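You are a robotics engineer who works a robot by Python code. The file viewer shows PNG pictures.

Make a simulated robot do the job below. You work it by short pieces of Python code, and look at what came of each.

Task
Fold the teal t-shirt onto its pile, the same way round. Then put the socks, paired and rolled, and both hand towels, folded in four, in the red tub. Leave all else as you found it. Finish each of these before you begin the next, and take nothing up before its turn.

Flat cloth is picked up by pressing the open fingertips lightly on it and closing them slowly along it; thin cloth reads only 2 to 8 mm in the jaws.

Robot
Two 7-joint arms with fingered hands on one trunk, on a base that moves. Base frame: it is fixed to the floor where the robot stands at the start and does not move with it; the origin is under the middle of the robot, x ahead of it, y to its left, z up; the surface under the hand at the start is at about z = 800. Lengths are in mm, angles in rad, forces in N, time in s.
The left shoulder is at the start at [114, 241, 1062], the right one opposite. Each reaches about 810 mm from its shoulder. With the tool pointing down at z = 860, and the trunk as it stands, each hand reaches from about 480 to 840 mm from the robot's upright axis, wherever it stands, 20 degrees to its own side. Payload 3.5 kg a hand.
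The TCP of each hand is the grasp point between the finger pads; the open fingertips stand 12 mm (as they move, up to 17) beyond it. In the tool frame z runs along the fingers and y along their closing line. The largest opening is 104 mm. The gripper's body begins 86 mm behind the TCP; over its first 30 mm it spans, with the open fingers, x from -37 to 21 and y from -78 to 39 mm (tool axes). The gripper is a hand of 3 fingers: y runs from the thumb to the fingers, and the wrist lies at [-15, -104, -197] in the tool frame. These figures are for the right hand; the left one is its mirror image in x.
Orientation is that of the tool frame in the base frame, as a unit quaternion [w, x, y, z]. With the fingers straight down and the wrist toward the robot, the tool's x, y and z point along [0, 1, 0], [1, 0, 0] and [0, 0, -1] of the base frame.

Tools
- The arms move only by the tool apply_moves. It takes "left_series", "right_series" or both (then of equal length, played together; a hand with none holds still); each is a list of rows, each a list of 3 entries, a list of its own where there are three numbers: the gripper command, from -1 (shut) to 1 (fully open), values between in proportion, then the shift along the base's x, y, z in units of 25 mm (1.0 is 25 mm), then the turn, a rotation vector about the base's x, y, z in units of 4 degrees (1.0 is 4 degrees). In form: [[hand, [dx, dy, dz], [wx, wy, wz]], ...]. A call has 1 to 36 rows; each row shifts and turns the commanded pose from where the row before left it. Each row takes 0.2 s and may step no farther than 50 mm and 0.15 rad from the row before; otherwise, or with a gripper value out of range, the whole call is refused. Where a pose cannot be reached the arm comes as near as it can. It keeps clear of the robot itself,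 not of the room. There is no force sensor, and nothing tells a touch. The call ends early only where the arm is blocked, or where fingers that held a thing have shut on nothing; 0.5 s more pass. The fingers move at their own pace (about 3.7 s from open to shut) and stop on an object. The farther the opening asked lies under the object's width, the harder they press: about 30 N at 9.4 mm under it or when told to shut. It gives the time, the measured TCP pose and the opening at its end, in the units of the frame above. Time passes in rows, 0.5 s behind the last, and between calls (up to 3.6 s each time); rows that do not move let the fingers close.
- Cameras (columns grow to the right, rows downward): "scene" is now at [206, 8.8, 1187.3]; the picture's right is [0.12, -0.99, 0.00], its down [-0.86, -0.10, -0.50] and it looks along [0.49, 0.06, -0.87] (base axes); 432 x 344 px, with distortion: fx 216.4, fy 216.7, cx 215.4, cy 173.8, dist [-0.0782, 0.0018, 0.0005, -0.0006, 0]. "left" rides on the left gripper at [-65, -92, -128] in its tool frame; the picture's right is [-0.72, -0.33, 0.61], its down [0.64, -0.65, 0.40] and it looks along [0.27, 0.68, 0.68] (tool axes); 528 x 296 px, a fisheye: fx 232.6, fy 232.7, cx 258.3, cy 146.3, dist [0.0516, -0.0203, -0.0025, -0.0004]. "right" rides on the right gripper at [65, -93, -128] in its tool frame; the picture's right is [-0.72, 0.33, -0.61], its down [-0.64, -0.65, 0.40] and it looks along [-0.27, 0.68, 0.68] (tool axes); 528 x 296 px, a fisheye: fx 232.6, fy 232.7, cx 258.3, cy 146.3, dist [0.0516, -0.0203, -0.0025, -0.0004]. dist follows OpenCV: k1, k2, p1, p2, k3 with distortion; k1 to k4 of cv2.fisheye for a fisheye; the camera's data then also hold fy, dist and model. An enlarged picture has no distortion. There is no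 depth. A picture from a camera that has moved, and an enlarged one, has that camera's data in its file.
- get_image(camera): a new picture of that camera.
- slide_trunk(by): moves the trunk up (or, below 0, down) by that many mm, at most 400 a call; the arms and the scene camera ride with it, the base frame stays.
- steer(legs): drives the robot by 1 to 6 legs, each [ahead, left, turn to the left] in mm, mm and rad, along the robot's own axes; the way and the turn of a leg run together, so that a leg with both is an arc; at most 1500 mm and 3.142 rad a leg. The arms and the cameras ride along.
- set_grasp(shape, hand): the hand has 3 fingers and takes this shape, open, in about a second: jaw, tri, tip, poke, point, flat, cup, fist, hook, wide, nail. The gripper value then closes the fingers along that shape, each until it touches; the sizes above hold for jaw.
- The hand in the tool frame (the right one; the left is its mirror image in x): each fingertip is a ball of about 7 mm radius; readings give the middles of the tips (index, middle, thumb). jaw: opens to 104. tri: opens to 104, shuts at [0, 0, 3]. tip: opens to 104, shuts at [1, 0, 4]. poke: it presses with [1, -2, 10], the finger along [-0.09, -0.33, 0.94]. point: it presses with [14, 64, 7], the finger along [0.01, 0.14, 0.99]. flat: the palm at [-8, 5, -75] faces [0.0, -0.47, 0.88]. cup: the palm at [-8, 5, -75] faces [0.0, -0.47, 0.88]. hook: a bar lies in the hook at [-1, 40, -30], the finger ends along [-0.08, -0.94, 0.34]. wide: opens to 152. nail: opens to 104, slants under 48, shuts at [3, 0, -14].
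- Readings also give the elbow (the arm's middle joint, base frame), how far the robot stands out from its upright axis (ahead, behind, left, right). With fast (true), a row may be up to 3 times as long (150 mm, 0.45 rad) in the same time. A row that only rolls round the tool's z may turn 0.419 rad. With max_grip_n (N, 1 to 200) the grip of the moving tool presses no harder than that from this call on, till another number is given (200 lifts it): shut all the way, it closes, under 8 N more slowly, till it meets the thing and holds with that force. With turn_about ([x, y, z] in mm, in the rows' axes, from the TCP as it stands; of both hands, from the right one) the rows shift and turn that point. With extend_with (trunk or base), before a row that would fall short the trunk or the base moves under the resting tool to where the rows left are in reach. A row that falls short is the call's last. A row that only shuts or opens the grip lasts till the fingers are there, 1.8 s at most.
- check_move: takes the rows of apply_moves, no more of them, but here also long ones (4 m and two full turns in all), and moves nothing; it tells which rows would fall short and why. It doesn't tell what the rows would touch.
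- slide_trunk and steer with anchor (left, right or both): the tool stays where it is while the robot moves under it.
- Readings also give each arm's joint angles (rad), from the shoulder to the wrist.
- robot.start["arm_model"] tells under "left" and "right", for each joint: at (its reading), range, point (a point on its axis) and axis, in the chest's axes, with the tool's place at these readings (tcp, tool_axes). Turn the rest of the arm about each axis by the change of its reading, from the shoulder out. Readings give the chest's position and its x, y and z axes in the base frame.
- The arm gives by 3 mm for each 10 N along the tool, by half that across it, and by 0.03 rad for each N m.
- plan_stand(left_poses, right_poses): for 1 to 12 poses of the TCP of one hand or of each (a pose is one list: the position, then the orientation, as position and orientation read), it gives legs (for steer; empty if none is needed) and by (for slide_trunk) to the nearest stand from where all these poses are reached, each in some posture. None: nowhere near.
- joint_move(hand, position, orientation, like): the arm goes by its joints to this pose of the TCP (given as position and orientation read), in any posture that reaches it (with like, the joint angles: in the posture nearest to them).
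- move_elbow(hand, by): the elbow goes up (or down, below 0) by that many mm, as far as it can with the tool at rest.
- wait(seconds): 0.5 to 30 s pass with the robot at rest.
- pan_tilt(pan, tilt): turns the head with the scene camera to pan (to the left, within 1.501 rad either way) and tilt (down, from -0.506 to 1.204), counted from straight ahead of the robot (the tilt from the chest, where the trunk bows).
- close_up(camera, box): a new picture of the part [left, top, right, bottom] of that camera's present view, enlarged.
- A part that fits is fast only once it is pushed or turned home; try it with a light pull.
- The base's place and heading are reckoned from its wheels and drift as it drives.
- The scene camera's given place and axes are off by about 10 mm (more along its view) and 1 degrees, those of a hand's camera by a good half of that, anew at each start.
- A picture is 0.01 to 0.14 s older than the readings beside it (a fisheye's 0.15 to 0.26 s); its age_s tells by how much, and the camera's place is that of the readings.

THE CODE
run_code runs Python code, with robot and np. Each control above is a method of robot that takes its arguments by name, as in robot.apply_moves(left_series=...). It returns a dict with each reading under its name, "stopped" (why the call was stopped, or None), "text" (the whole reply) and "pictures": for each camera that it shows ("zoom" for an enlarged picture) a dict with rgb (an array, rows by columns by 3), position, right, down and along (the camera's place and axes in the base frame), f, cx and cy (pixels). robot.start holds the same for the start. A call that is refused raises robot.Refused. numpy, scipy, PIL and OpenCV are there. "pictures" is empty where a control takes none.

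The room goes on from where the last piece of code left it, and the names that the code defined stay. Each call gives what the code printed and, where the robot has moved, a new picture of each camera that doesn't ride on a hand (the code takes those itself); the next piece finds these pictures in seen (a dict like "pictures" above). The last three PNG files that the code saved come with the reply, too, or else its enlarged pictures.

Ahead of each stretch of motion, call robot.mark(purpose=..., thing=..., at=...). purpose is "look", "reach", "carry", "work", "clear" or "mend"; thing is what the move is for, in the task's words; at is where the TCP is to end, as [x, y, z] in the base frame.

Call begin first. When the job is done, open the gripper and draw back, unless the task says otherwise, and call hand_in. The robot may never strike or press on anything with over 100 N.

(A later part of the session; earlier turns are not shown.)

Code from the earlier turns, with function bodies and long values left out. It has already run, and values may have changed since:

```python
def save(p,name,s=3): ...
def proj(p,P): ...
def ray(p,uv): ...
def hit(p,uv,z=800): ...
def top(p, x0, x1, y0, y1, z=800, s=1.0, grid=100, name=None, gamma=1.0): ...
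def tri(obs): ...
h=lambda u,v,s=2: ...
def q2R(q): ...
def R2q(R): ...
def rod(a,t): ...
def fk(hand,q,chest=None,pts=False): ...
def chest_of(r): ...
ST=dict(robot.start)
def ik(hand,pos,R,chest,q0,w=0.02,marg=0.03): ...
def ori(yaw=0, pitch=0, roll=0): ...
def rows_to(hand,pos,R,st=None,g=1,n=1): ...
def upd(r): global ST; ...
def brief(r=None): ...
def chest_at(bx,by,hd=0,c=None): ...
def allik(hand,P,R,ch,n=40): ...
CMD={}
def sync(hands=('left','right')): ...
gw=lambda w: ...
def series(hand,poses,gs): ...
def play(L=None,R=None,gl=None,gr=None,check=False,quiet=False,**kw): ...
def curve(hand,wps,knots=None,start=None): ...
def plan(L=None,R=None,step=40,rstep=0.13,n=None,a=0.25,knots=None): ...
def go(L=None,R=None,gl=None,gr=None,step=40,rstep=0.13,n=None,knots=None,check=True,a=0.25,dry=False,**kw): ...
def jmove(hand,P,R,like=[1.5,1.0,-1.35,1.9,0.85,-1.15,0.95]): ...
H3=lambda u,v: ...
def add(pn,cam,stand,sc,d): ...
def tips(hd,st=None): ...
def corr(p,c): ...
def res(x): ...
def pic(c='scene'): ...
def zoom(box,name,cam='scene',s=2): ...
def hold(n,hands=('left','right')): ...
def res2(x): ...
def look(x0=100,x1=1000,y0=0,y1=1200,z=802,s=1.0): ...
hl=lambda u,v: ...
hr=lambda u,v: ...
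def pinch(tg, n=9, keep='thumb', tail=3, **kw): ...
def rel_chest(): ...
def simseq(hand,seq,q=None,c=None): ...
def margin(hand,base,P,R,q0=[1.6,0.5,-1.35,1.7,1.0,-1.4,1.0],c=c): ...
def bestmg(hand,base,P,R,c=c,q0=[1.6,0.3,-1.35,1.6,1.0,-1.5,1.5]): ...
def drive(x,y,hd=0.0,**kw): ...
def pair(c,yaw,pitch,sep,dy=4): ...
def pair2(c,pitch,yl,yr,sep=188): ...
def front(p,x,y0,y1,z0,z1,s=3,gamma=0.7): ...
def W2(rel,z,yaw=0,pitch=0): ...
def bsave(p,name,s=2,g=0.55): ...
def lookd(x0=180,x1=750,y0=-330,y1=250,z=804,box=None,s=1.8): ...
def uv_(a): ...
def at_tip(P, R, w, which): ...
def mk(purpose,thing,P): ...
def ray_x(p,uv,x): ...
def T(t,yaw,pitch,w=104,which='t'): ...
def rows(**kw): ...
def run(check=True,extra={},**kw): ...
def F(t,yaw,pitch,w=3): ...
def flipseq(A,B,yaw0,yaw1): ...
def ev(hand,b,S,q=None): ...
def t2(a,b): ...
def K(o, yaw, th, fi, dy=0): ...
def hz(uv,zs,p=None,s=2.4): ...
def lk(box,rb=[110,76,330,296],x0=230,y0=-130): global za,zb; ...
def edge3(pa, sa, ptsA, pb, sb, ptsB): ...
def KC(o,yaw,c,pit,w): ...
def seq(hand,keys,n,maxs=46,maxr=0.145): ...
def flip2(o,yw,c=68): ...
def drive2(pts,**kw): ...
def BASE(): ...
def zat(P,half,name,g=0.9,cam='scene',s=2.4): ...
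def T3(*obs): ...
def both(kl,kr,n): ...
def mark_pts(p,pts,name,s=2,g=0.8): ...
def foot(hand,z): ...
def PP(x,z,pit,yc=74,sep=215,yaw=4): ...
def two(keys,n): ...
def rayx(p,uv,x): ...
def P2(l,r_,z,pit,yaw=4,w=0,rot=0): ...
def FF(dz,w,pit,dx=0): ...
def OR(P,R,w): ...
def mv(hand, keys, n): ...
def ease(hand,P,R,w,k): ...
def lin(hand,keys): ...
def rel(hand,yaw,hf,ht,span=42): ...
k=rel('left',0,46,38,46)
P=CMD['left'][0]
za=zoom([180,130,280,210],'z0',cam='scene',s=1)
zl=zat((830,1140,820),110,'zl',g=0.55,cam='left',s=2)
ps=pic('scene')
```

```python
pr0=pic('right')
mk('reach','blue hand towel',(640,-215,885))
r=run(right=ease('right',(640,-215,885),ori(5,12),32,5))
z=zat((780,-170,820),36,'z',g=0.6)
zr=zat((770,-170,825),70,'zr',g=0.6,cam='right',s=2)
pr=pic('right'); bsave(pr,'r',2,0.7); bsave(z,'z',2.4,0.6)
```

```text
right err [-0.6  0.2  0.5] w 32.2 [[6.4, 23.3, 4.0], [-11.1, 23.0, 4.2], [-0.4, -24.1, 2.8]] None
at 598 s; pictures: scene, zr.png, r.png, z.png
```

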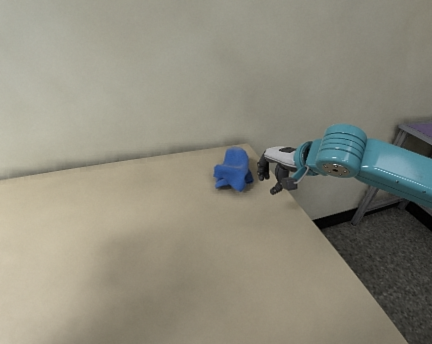

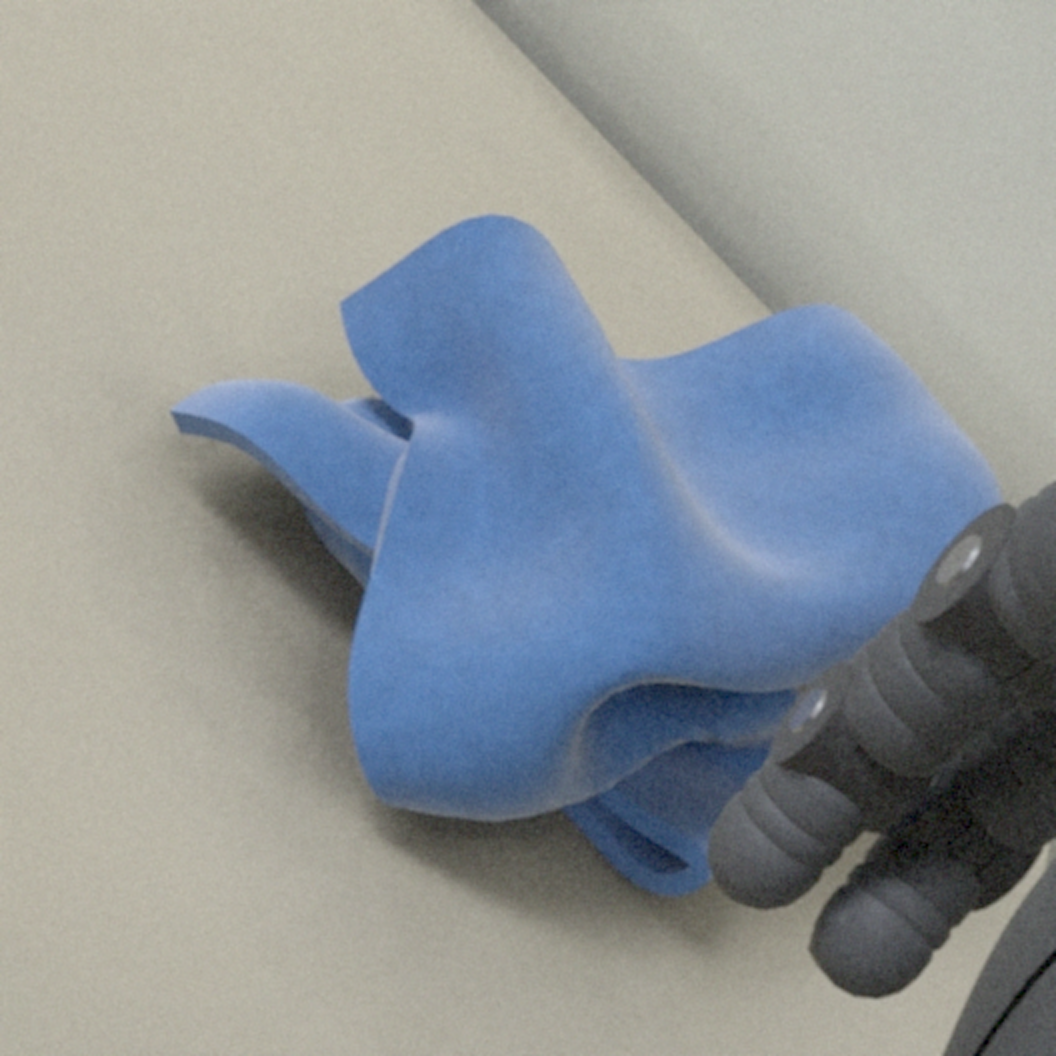

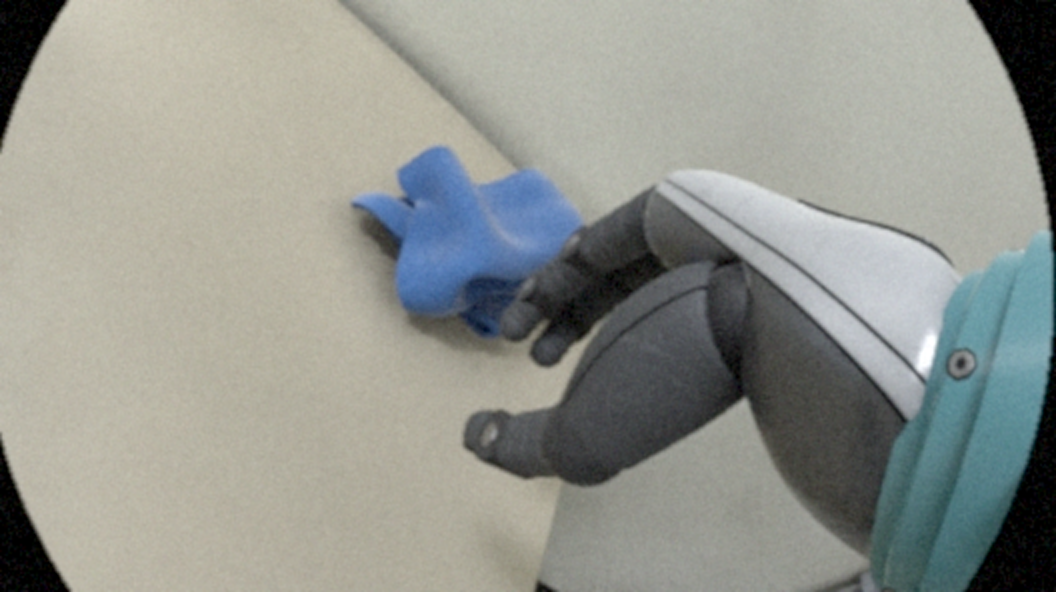

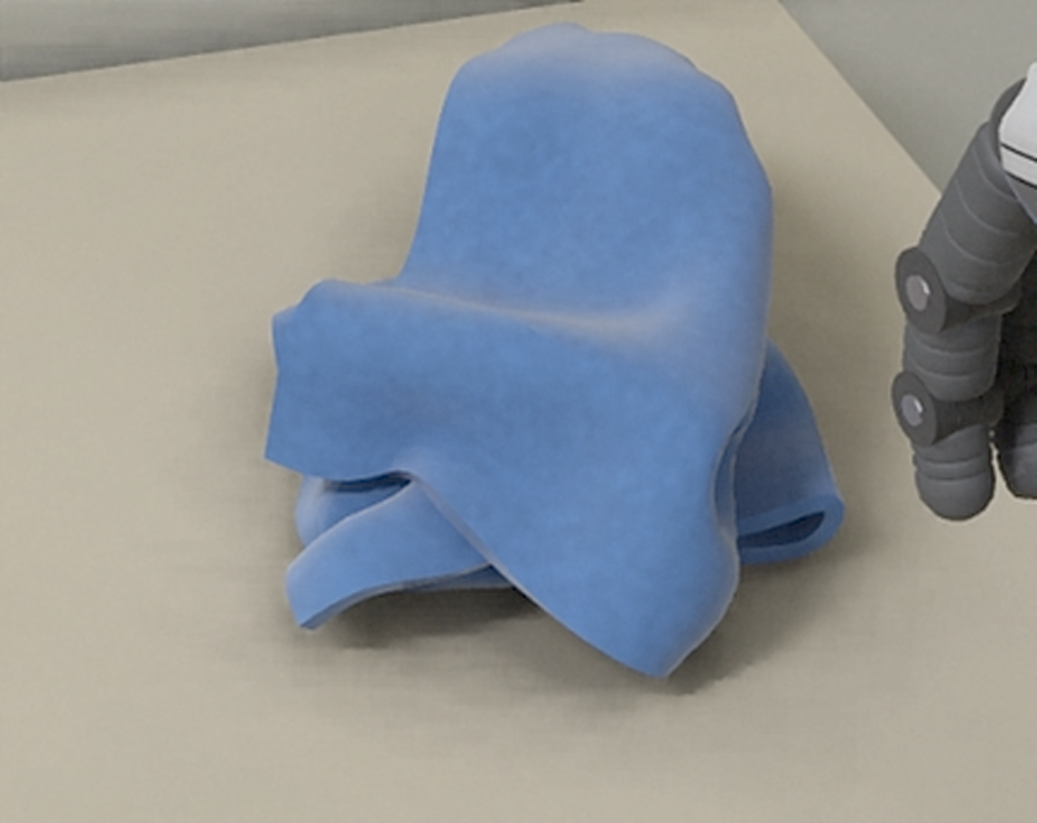

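```python
E_=T3((z,2.4,(266,457)),(zr,2,(342,303)))
F_=T3((z,2.4,(303,627)),(zr,2,(172,412)))
M_=T3((z,2.4,(410,472)),(zr,2,(412,418)))
N_=T3((z,2.4,(660,678)),(zr,2,(385,803)))
edge3(zr,2,[(355,358),(385,400)],z,2.4,[(266,457),(310,474),(360,476),(410,470)])
edge3(zr,2,[(390,510),(372,575),(350,690)],z,2.4,[(410,472),(490,563),(570,628),(660,678)])
edge3(zr,2,[(400,262),(460,224),(500,214)],z,2.4,[(266,457),(276,390),(273,317),(300,305),(325,280)])
print(np.linalg.norm(E_-M_),np.linalg.norm(M_-N_),np.linalg.norm(N_-F_))
```

```text
[ 775.3 -110.9  827.3] [0.9 0.9]
[ 737.1 -107.8  812.8] [1.2 1.2]
[ 753.7 -135.6  834.4] [0.8 0.8]
[ 711.3 -176.7  804.1] [1. 1.]
(355, 358) [ 783.1 -117.6  816.7] 0.0
(385, 400) [ 809.9 -123.   796.6] 0.0
(390, 510) [ 748.3 -143.7  822.3] 0.2
(372, 575) [ 736.6 -149.4  818.1] 0.1
(350, 690) [ 715.  -160.2  815.4] 0.1
(400, 262) [ 779.3 -114.   840.6] 0.1
(460, 224) [ 789.6 -116.3  849.3] 0.1
(500, 214) [ 783.8 -121.5  859.2] 0.0
33.57171428449843 66.37062603290708 74.08468127757587
at 598 s; pictures: none, as the robot has not moved
```

```python
edge3(zr,2,[(210,422),(245,438),(300,487),(365,547)],z,2.4,[(303,627),(330,607),(360,592),(420,578),(490,565)])
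edge3(zr,2,[(200,392),(235,381),(300,386),(345,402)],z,2.4,[(303,627),(290,600),(287,572),(305,547),(360,510),(410,483)])
im=top(zr,700,820,-190,-80,z=818,s=6,grid=20,name='t',gamma=0.6)
```

```text
(210, 422) [ 729.  -115.6  824.5] 0.0
(245, 438) [ 718.3 -123.4  835.4] 0.0
(300, 487) [ 717.3 -134.2  836.4] 0.0
(365, 547) [ 732.7 -145.7  823.7] 0.7
(200, 392) [ 746.6 -107.5  813.9] 0.0
(235, 381) [ 750.6 -110.1  817.6] 0.0
(300, 386) [ 747.7 -119.5  828.4] 0.0
(345, 402) [ 747.4 -126.8  832.6] 0.0
at 598 s; pictures: t.png
```

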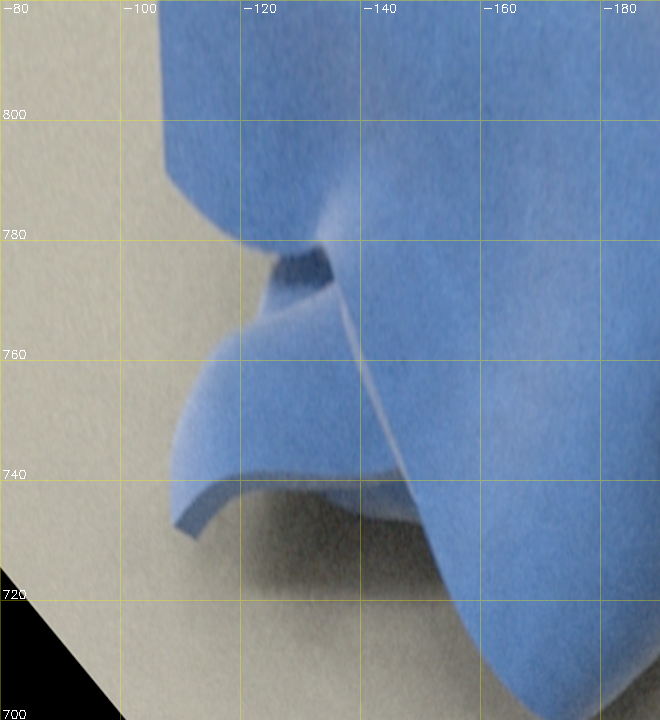

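```python
yw=0; o=np.array([722.,-117])
mk('reach','blue hand towel, corner',(742,-117,818))
k0=K(o-[8,0],yw,(0,48),(38,62))
r=run(right=seq('right',[((700,-140,885),2,17,28,'c'),k0],[3,2]))
print(tips('right').round(1))
zr=zat((750,-118,820),70,'zr',g=0.6,cam='right',s=2)
z=zat((750,-125,825),30,'z',g=0.6); bsave(zr,'zr',2,0.6)
```

```text
right err [-0.8  0.5  0.3] w 26.8 [[6.3, 20.3, 3.8], [-11.2, 20.3, 3.8], [0.4, -21.5, 3.4]] None
[[ 751.1 -110.1  862.5]
 [ 751.2 -127.6  862.4]
 [ 712.2 -116.2  847.4]]
at 599 s; pictures: scene, z0.png, z.png, zr.png
```

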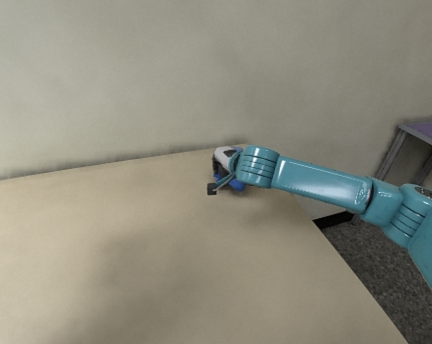

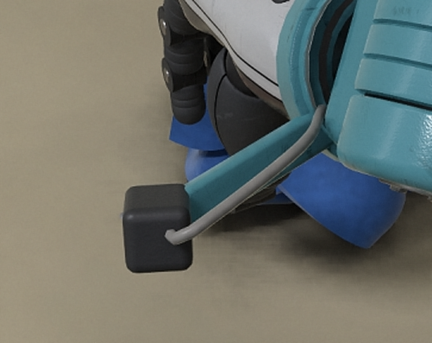

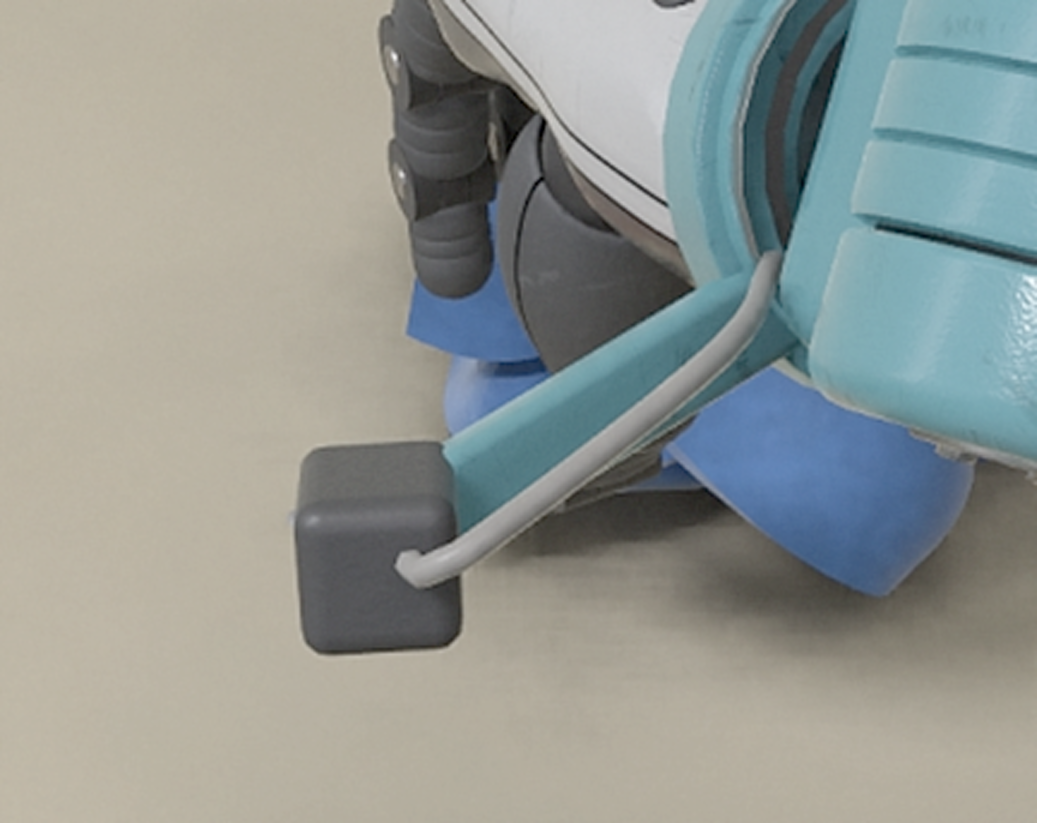

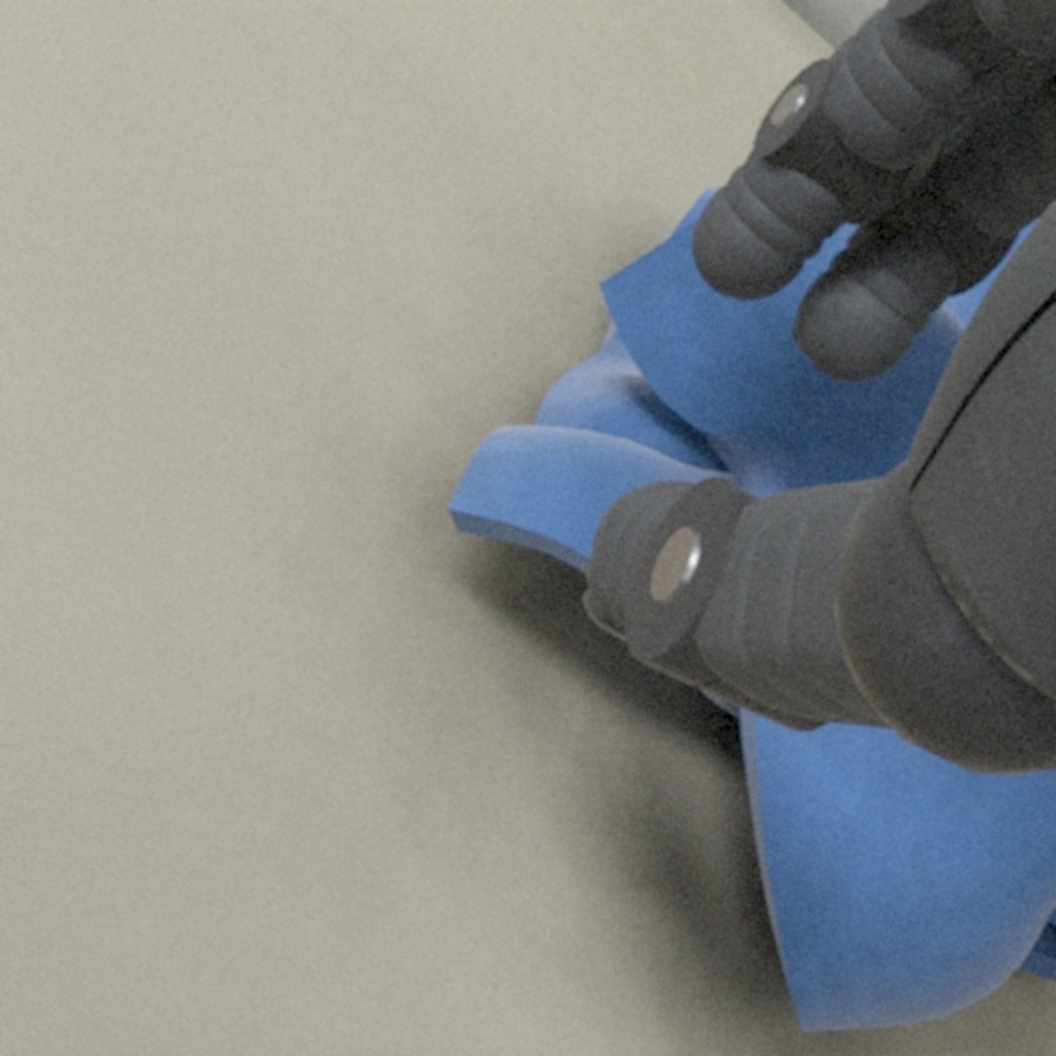

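```python
for zz in (810,815,820,825): print(zz,[hit(zr,np.array(u)/2,zz)[0].round().tolist() for u in [(450,510),(500,427),(590,555),(620,436)]])
o=np.array([722.,-119])
r=run(right=seq('right',[K(o,yw,(0,22),(39,35)),K(o,yw,(0,8.5),(38,19))],[2,2]))
print(tips('right').round(1))
r=run(right=seq('right',[K(o,yw,(7,8.5),(37,17.5))],[3]))
print(tips('right').round(1))
zr=zat((745,-118,818),70,'zr',g=0.6,cam='right',s=2)
```

```text
810 [[743.0, -109.0, 810.0], [762.0, -111.0, 810.0], [752.0, -130.0, 810.0], [777.0, -130.0, 810.0]]
815 [[738.0, -107.0, 815.0], [756.0, -109.0, 815.0], [746.0, -127.0, 815.0], [770.0, -127.0, 815.0]]
820 [[733.0, -105.0, 820.0], [750.0, -107.0, 820.0], [740.0, -124.0, 820.0], [763.0, -124.0, 820.0]]
825 [[727.0, -103.0, 825.0], [744.0, -105.0, 825.0], [735.0, -121.0, 825.0], [757.0, -122.0, 825.0]]
   right err [-1.2  0.5  1.2] w 24.0 [[6.0, 19.5, 3.9], [-11.7, 18.8, 4.7], [-0.1, -17.3, 1.7]] None
[[ 758.6 -112.4  820.2]
 [ 758.2 -130.1  819.3]
 [ 722.7 -118.7  811.7]]
   right err [-0.7  0.2  0.2] w 13.8 [[6.0, 8.6, 1.9], [-10.8, 10.4, 1.3], [1.4, -4.9, -0.5]] None
[[ 750.9 -112.8  817.4]
 [ 752.5 -129.6  818.5]
 [ 737.4 -117.4  815.4]]
at 602 s; pictures: scene, z0.png, zr.png
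```

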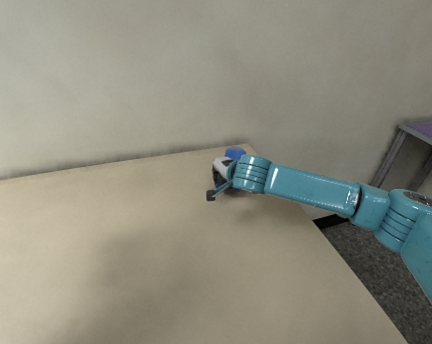

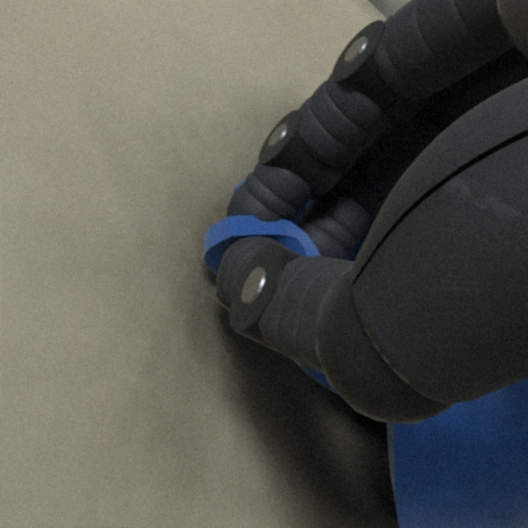

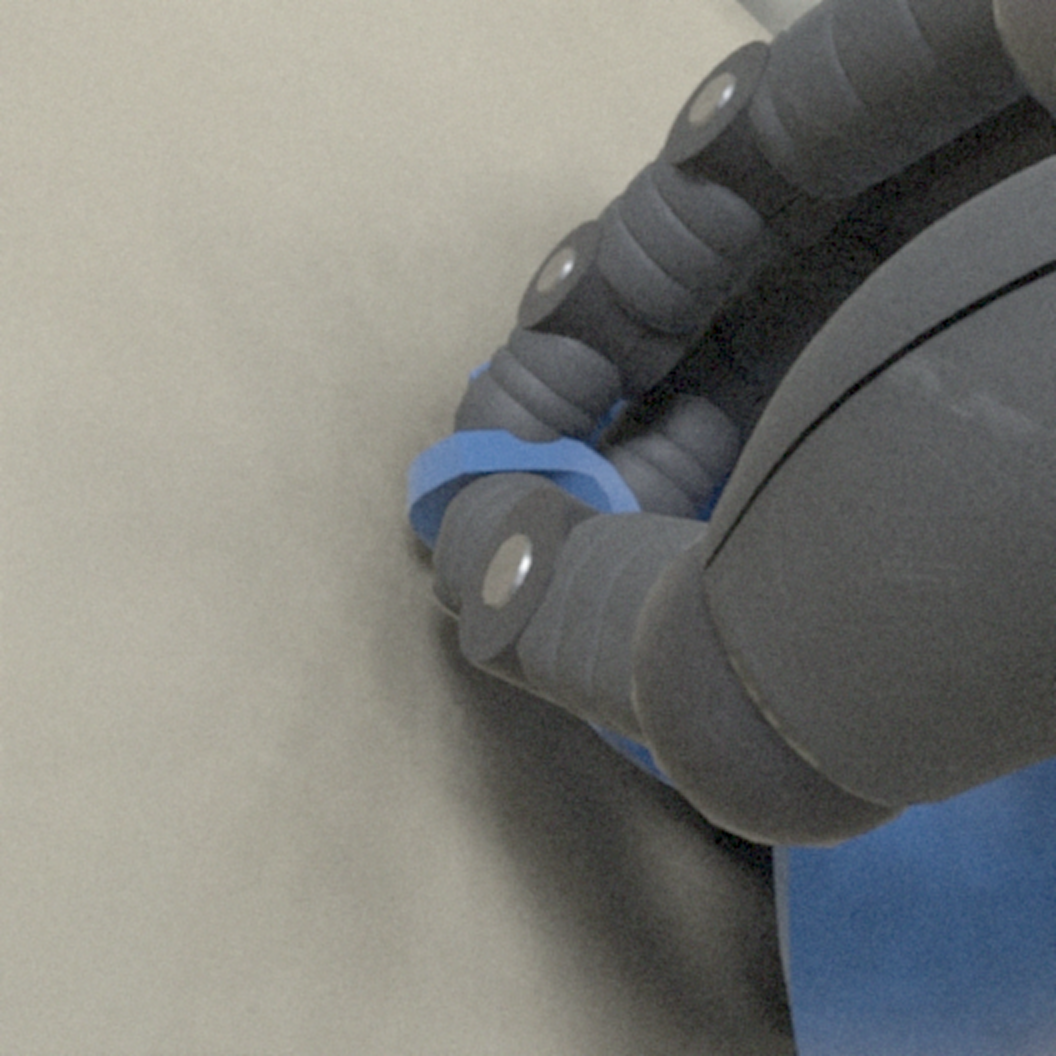

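```python
P,R=CMD['right']; print(P)
Pn=P+np.array([0,0,0.])
r=run(right=seq('right',[(Pn,yw,18,2,'c'),(Pn,yw,18,0,'c'),(Pn,yw,18,0,'c')],[2,1,2]),extra=dict(max_grip_n=16))
mk('work','blue hand towel, hang it by the corner',(600,-20,1250))
r=run(right=seq('right',[((735,-112,880),0,18,0,'c'),((700,-100,1000),0,20,0,'c')],[2,3]))
ps=pic('scene'); bsave(ps,'s',2.4,0.7)
pr=pic('right'); bsave(pr,'r',2,0.6)
z=zat((720,-120,890),60,'z',g=0.6)
```

```text
[ 742.90813332 -119.          816.2983221 ]
   right err [0.1 0.1 0.1] w 3.8 [[5.0, 7.8, 3.3], [-11.5, 5.5, 1.7], [-0.2, -3.8, 1.7]] None
   right err [0.1 0.1 0.5] w 3.8 [[5.0, 7.8, 3.3], [-11.3, 5.5, 2.8], [-0.2, -3.8, 1.7]] None
at 607 s; pictures: scene, r.png, z0.png, z.png
```

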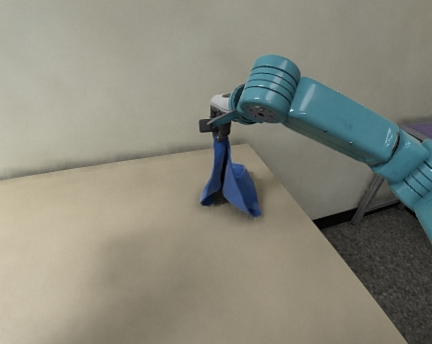

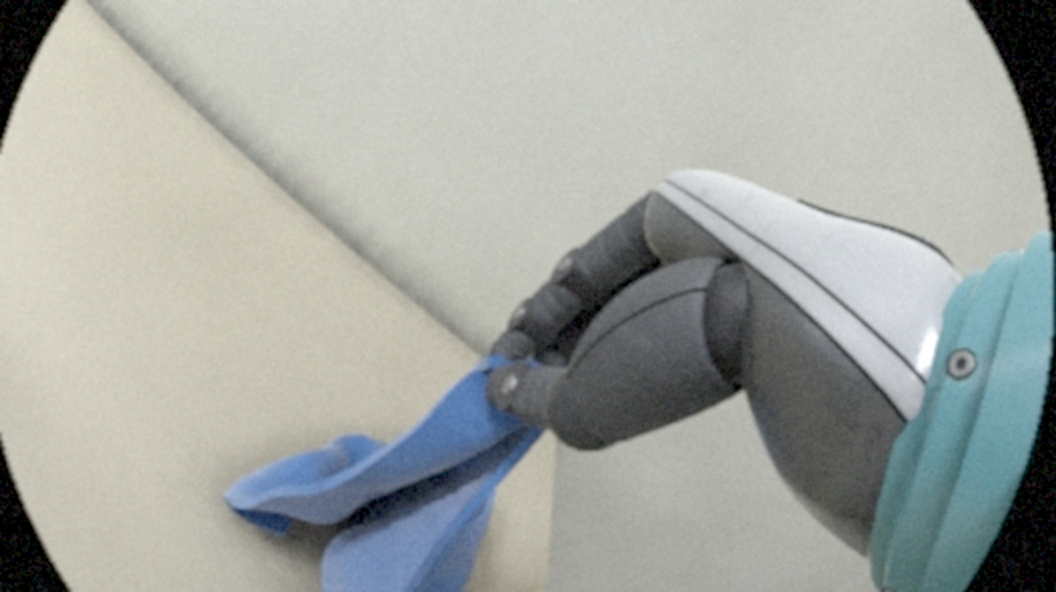

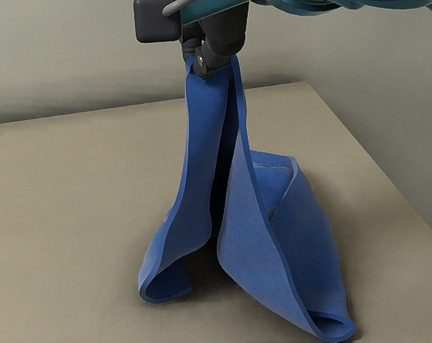

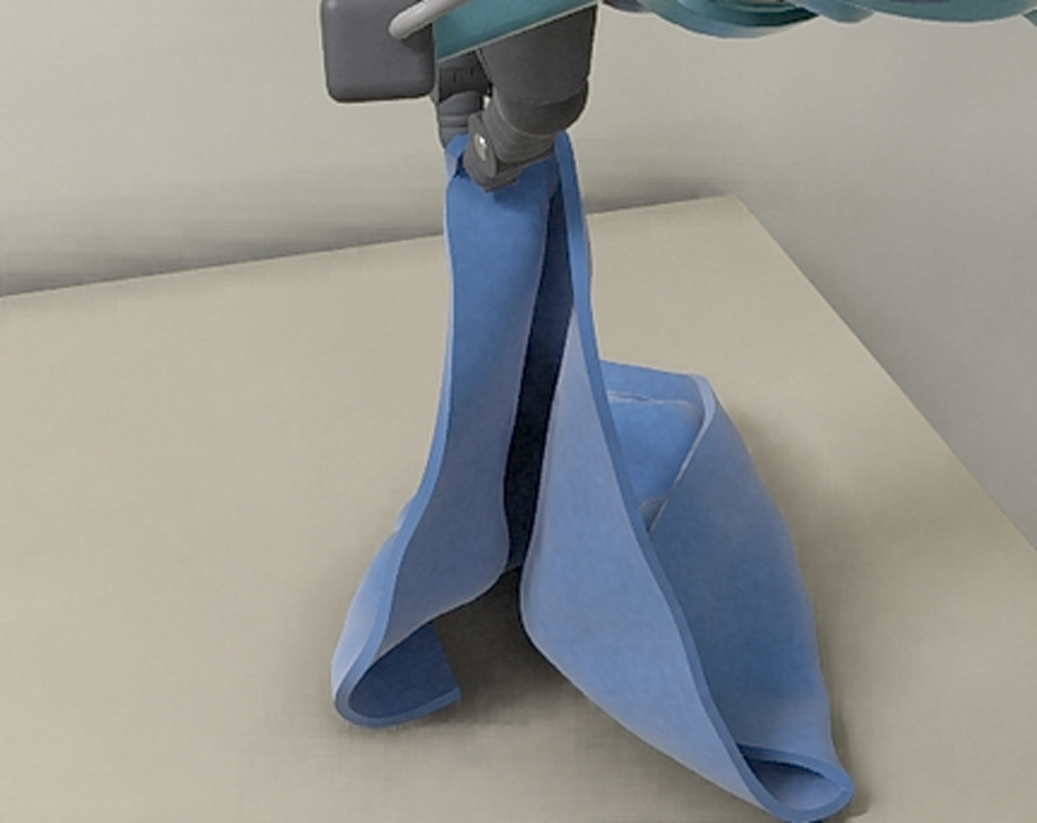

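```python
r=run(right=seq('right',[((660,-80,1140),0,24,0,'c'),((590,-20,1290),10,30,0,'c')],[4,5]))
r=upd(robot.pan_tilt(pan=-0.1,tilt=0.5)); sync()
ps=pic('scene'); bsave(ps,'s',2.4,0.6)
pr=pic('right'); bsave(pr,'r',2,0.6)
pl=pic('left'); bsave(pl,'l',2,0.6)
```

```text
right err [-0.4  0.7  0.2] w 3.5 [[5.0, 7.8, 3.3], [-10.6, 5.3, 3.1], [-0.2, -3.8, 1.7]] None
at 611 s; pictures: scene, s.png, r.png, l.png
```

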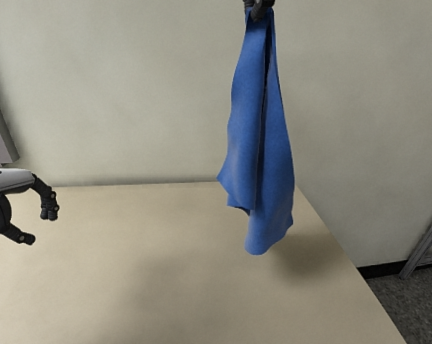

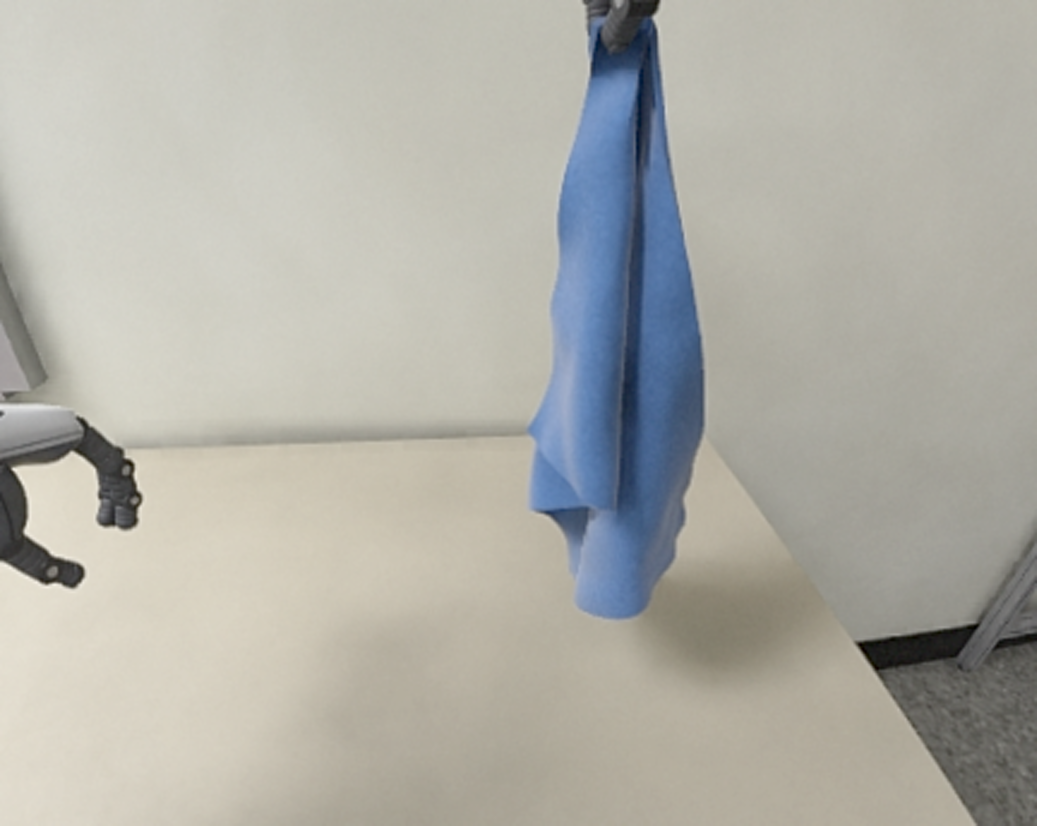

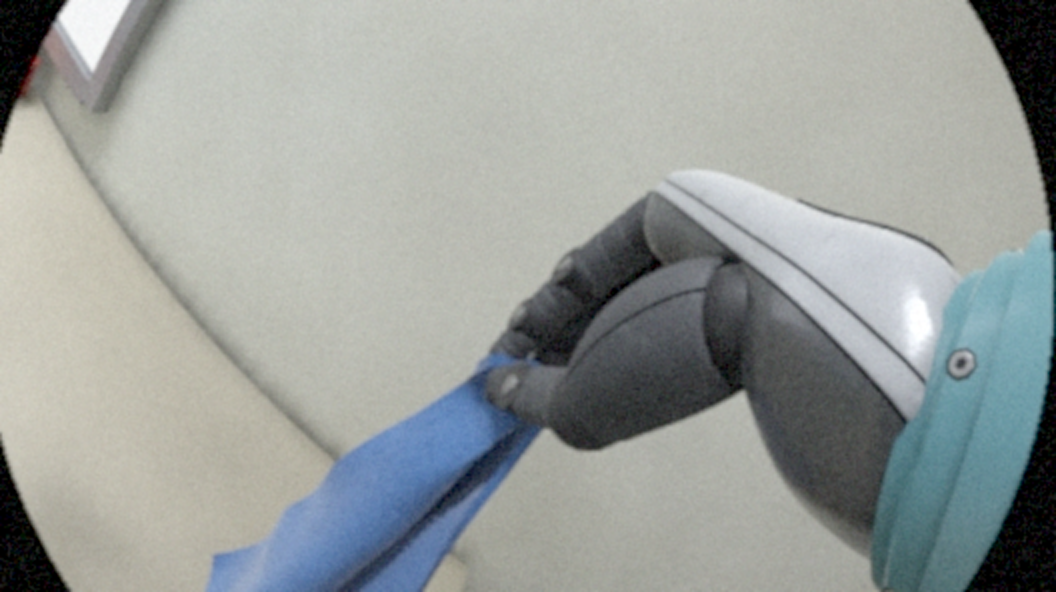

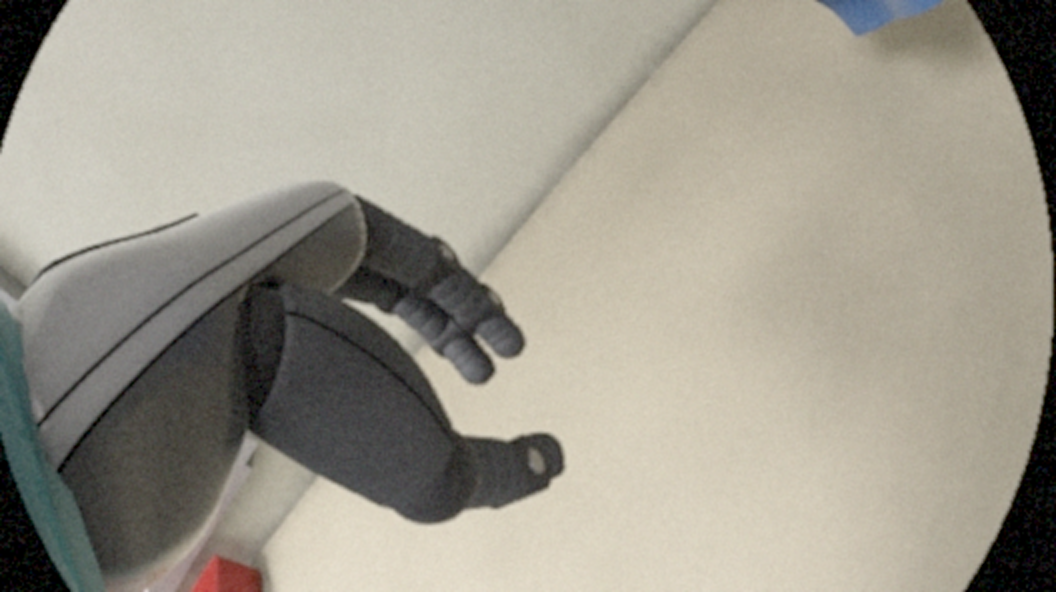

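```python
L=ease('left',(520,240,950),ori(-15,0,-70),44,14); Rr=ease('right',(490,10,1290),ori(108,22),0,14)
c=robot.check_move(**rows(left=L,right=Rr)); print(c['text'][:400])
mk('reach','blue hand towel, second corner',(520,240,950))
r=run(left=L,right=Rr)
ps=pic('scene'); bsave(ps,'s',2.4,0.6)
pl=pic('left'); bsave(pl,'l',2,0.6)
```

```text
every row is in reach
left fingertips at the last pose, as now bent (base frame): [[540.0, 229.0, 954.0], [542.0, 235.0, 938.0], [496.0, 244.0, 948.0]]
right fingertips at the last pose, as now bent (base frame): [[483.0, 16.0, 1290.0], [499.0, 18.0, 1289.0], [491.0, 6.0, 1288.0]]
Traceback (most recent call last):
  File "code229", line 4, in <module>
    r=run(left=L,right=Rr)
  File "code85", line 17, in run
    r=robot.apply_moves(**ser,**extra); upd(r)
Refused: row 7 steps farther than a row can; nothing moved
at 615 s; pictures: scene
```

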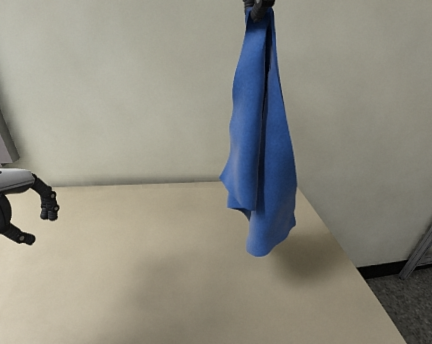

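```python
r=run(left=ease('left',(520,240,950),ori(-15,0,-70),44,16),right=ease('right',(490,10,1290),ori(108,22),0,16))
ps=pic('scene'); bsave(ps,'s',2.4,0.6)
pl=pic('left'); bsave(pl,'l',2,0.6)
```

```text
left err [-0.7  0.5 -0.5] w 44.0 [[-6.8, 30.1, 3.6], [10.7, 29.2, 3.7], [-0.1, -28.5, 3.6]] None
   right err [ 0.3 -0.5  0.3] w 2.5 [[5.9, 6.7, 3.9], [-10.7, 4.5, 2.1], [1.9, -3.7, 1.1]] None
at 621 s; pictures: scene, s.png, l.png
```

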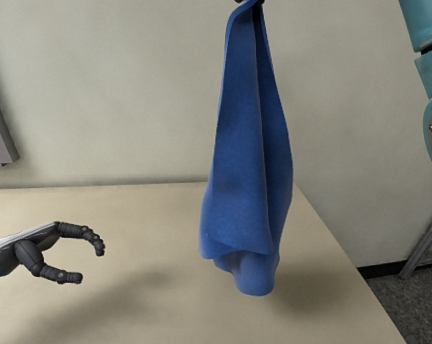

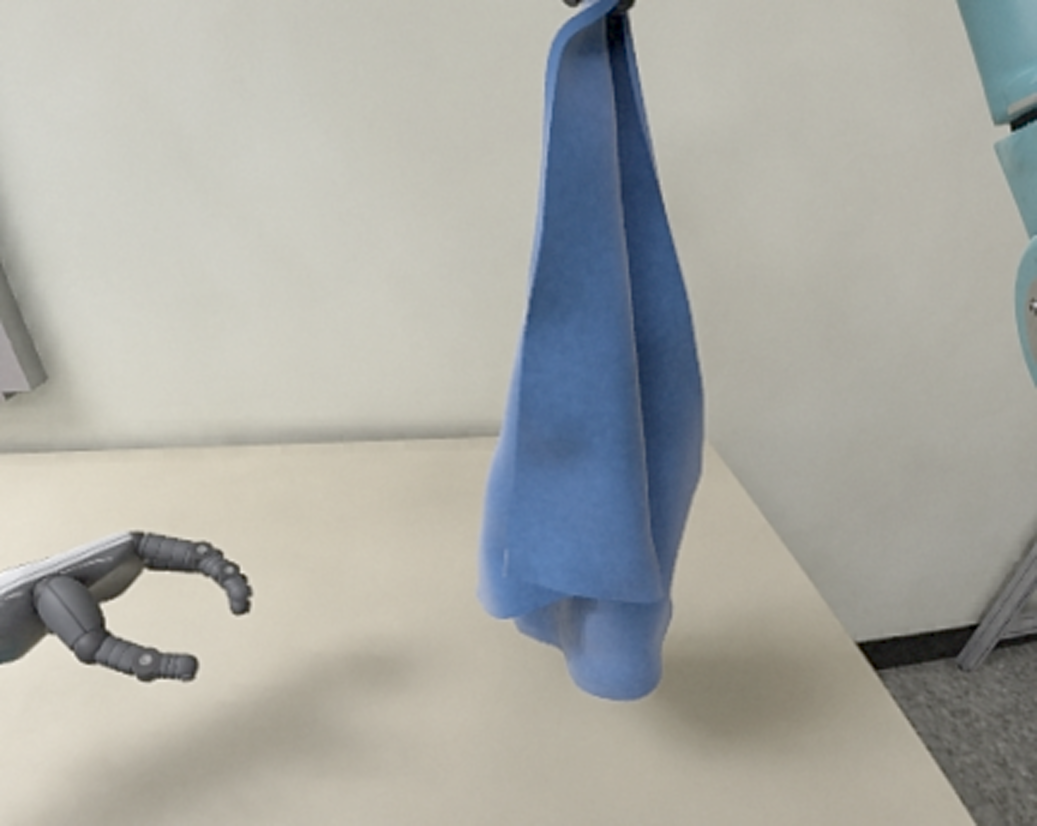

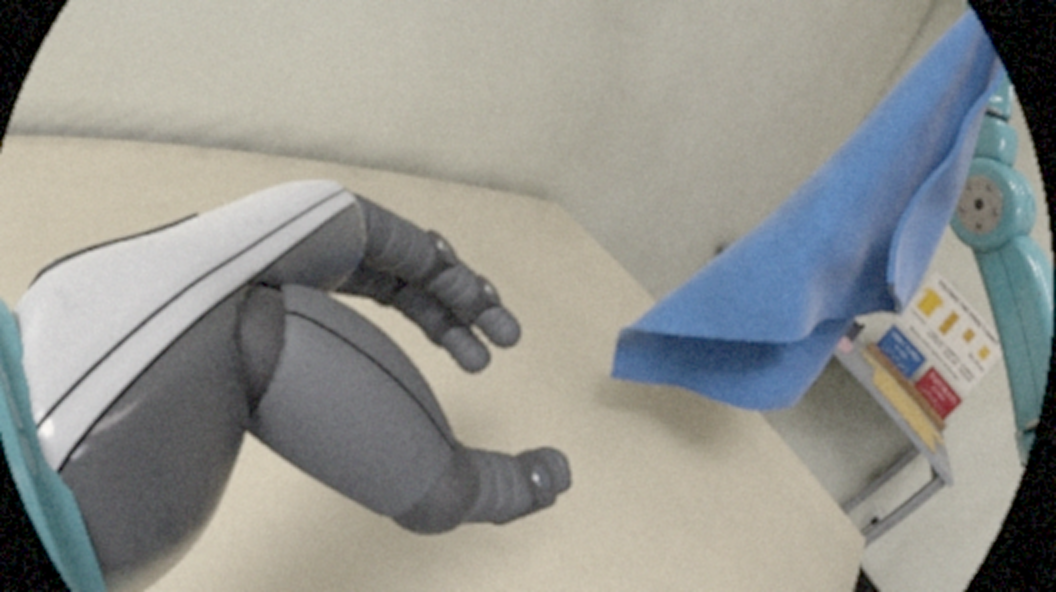

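```python
z=zoom([180,205,310,309],'z0',cam='scene',s=1); bsave(z,'z',2.4,0.5)
zl=zoom([290,70,470,250],'z0',cam='left',s=1); bsave(zl,'zl',2,0.5); bsave(z,'z',2.4,0.5)
Pp=np.array(ST['right_position'])
def raypts(p,uv,s,ds):
    u=np.array(uv)/s; a=hit(p,u,700)[0]; c=np.array(p['position'],float); d=(a-c)/np.linalg.norm(a-c)
    if abs(np.dot(d,np.array(p['along'])))<0 or np.dot(d,np.array(p['along']))<0: d=-d
    return [c+d*t for t in ds]
for uv in [(620,330),(613,376),(780,408),(805,338),(895,308)]:
    print(uv,[(q.round().tolist(),round(np.linalg.norm(q-Pp))) for q in raypts(pl,uv,2,(360,400,440))])
```

```text
(620, 330) [([584.0, 46.0, 899.0], 404), ([597.0, 12.0, 882.0], 422), ([611.0, -22.0, 865.0], 443)]
(613, 376) [([562.0, 52.0, 872.0], 426), ([573.0, 19.0, 852.0], 446), ([583.0, -14.0, 833.0], 468)]
(780, 408) [([461.0, 8.0, 937.0], 354), ([461.0, -30.0, 924.0], 369), ([461.0, -68.0, 912.0], 387)]
(805, 338) [([485.0, -3.0, 983.0], 307), ([487.0, -43.0, 976.0], 319), ([490.0, -82.0, 968.0], 335)]
(895, 308) [([451.0, -10.0, 1043.0], 251), ([450.0, -50.0, 1043.0], 258), ([448.0, -90.0, 1042.0], 271)]
at 623 s; pictures: z0.png, zl.png, z.png
```

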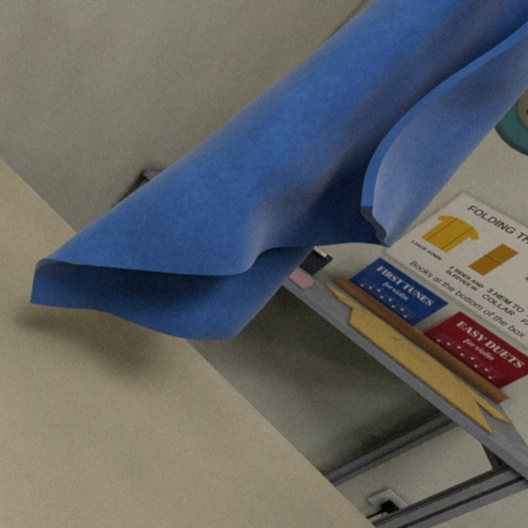

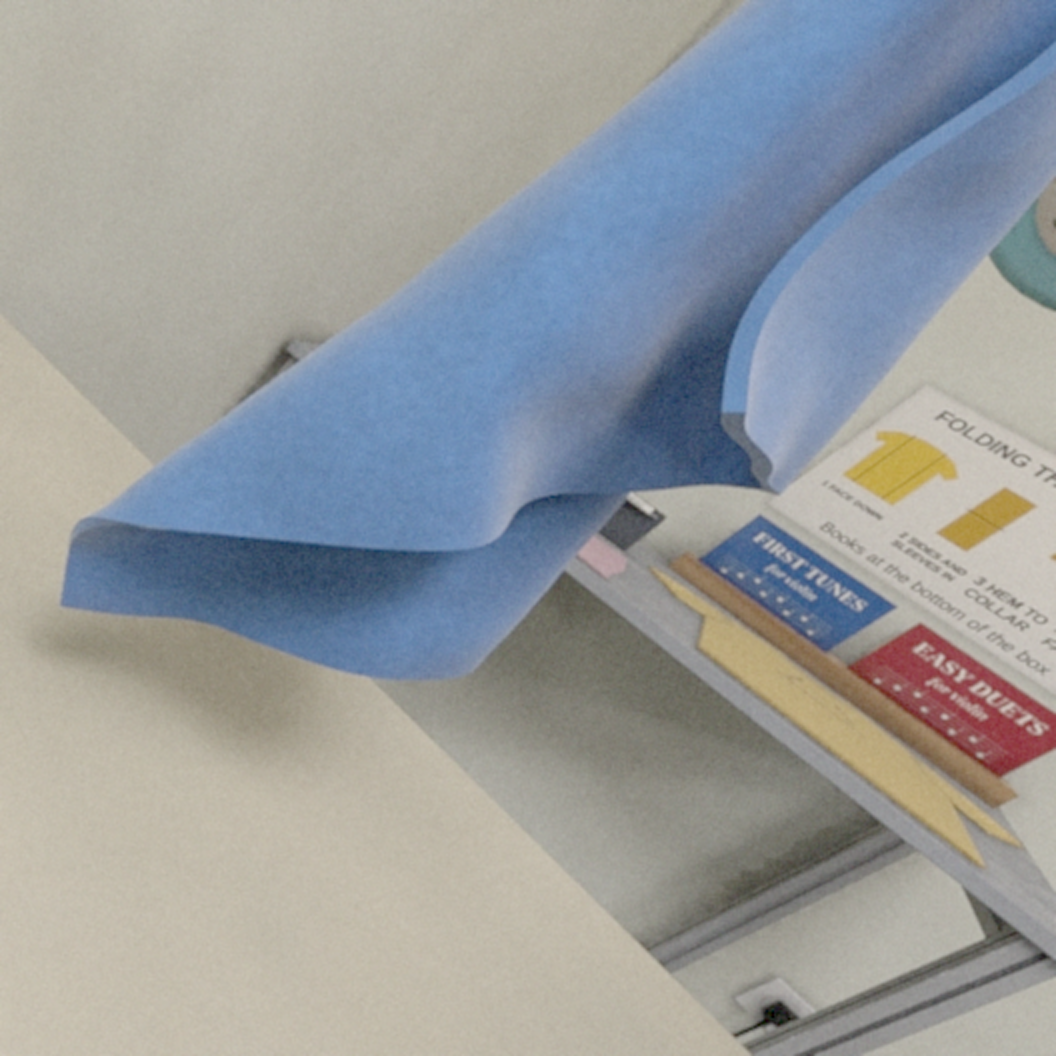

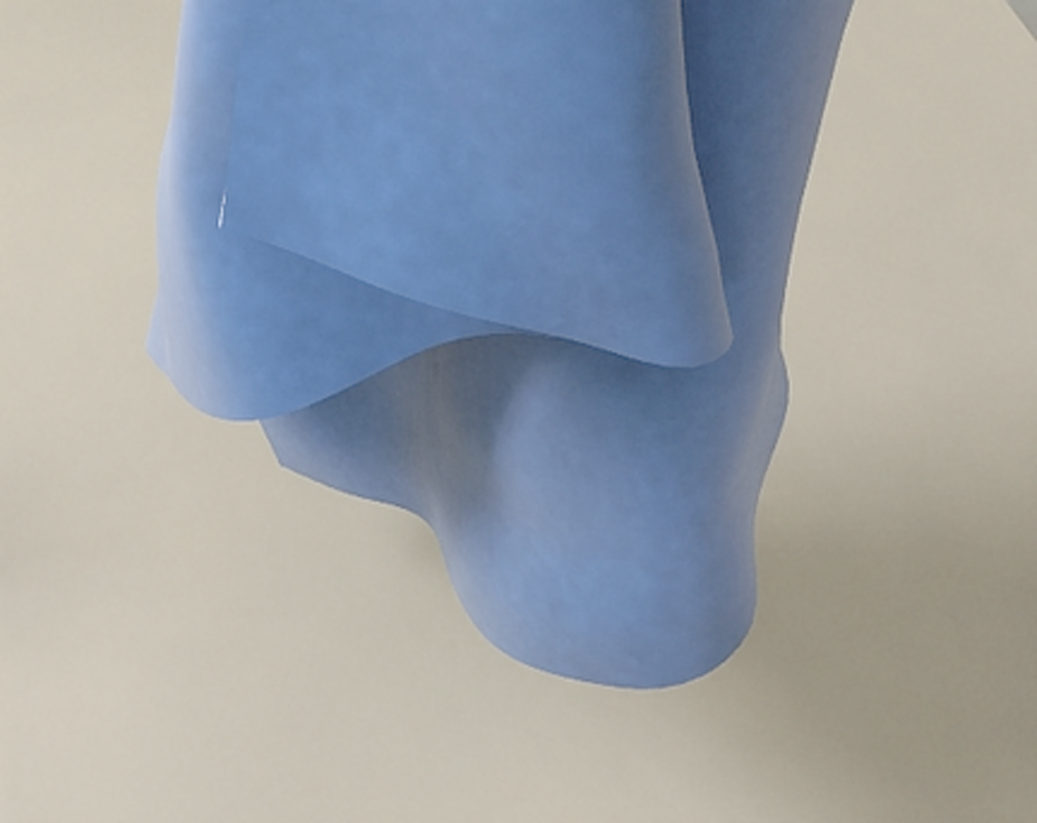

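```python
z=zoom([180,205,310,309],'z0',cam='scene',s=1); ps=pic('scene')
zl=zoom([290,70,470,250],'z0',cam='left',s=1); bsave(zl,'zl',2,0.5); bsave(z,'z',2.4,0.5)
G_=T3((z,2.4,(220,228)),(zl,2,(744,414)))
edge3(zl,2,[(755,330),(800,250),(870,185),(960,125)],z,2.4,[(220,228),(228,150),(238,60),(243,0)])
edge3(zl,2,[(755,445),(775,470)],z,2.4,[(220,228),(330,268),(450,308),(600,345),(690,367),(733,340)])
edge3(zl,2,[(480,545),(300,540),(560,495),(690,487)],z,2.4,[(148,350),(200,405),(250,420),(330,395),(430,348),(520,332),(600,345)])
T3((z,2.4,(280,465)),(zl,2,(62,605)))
```

```text
[ 466.5   47.3 1053.8] [0. 0.]
(755, 330) [ 479.    44.3 1070.4] 0.1
(800, 250) [ 484.5   43.  1087.7] 2.4
(870, 185) [ 480.7   44.9 1099.3] 9.3
(960, 125) [ 474.5   47.  1110.9] 14.7
(755, 445) [ 459.7   27.5 1049.3] 0.0
(775, 470) [ 451.9    7.1 1046.8] 0.0
(480, 545) [482.2  44.9 989.2] 0.0
(300, 540) [516.1  54.  956.3] 0.0
(560, 495) [ 481.1   -3.6 1007.4] 0.0
(690, 487) [ 460.9    4.9 1031.2] 0.0
[569.5  26.9 854.4] [0.1 0.1]
at 623 s; pictures: z0.png, zl.png, z.png
```

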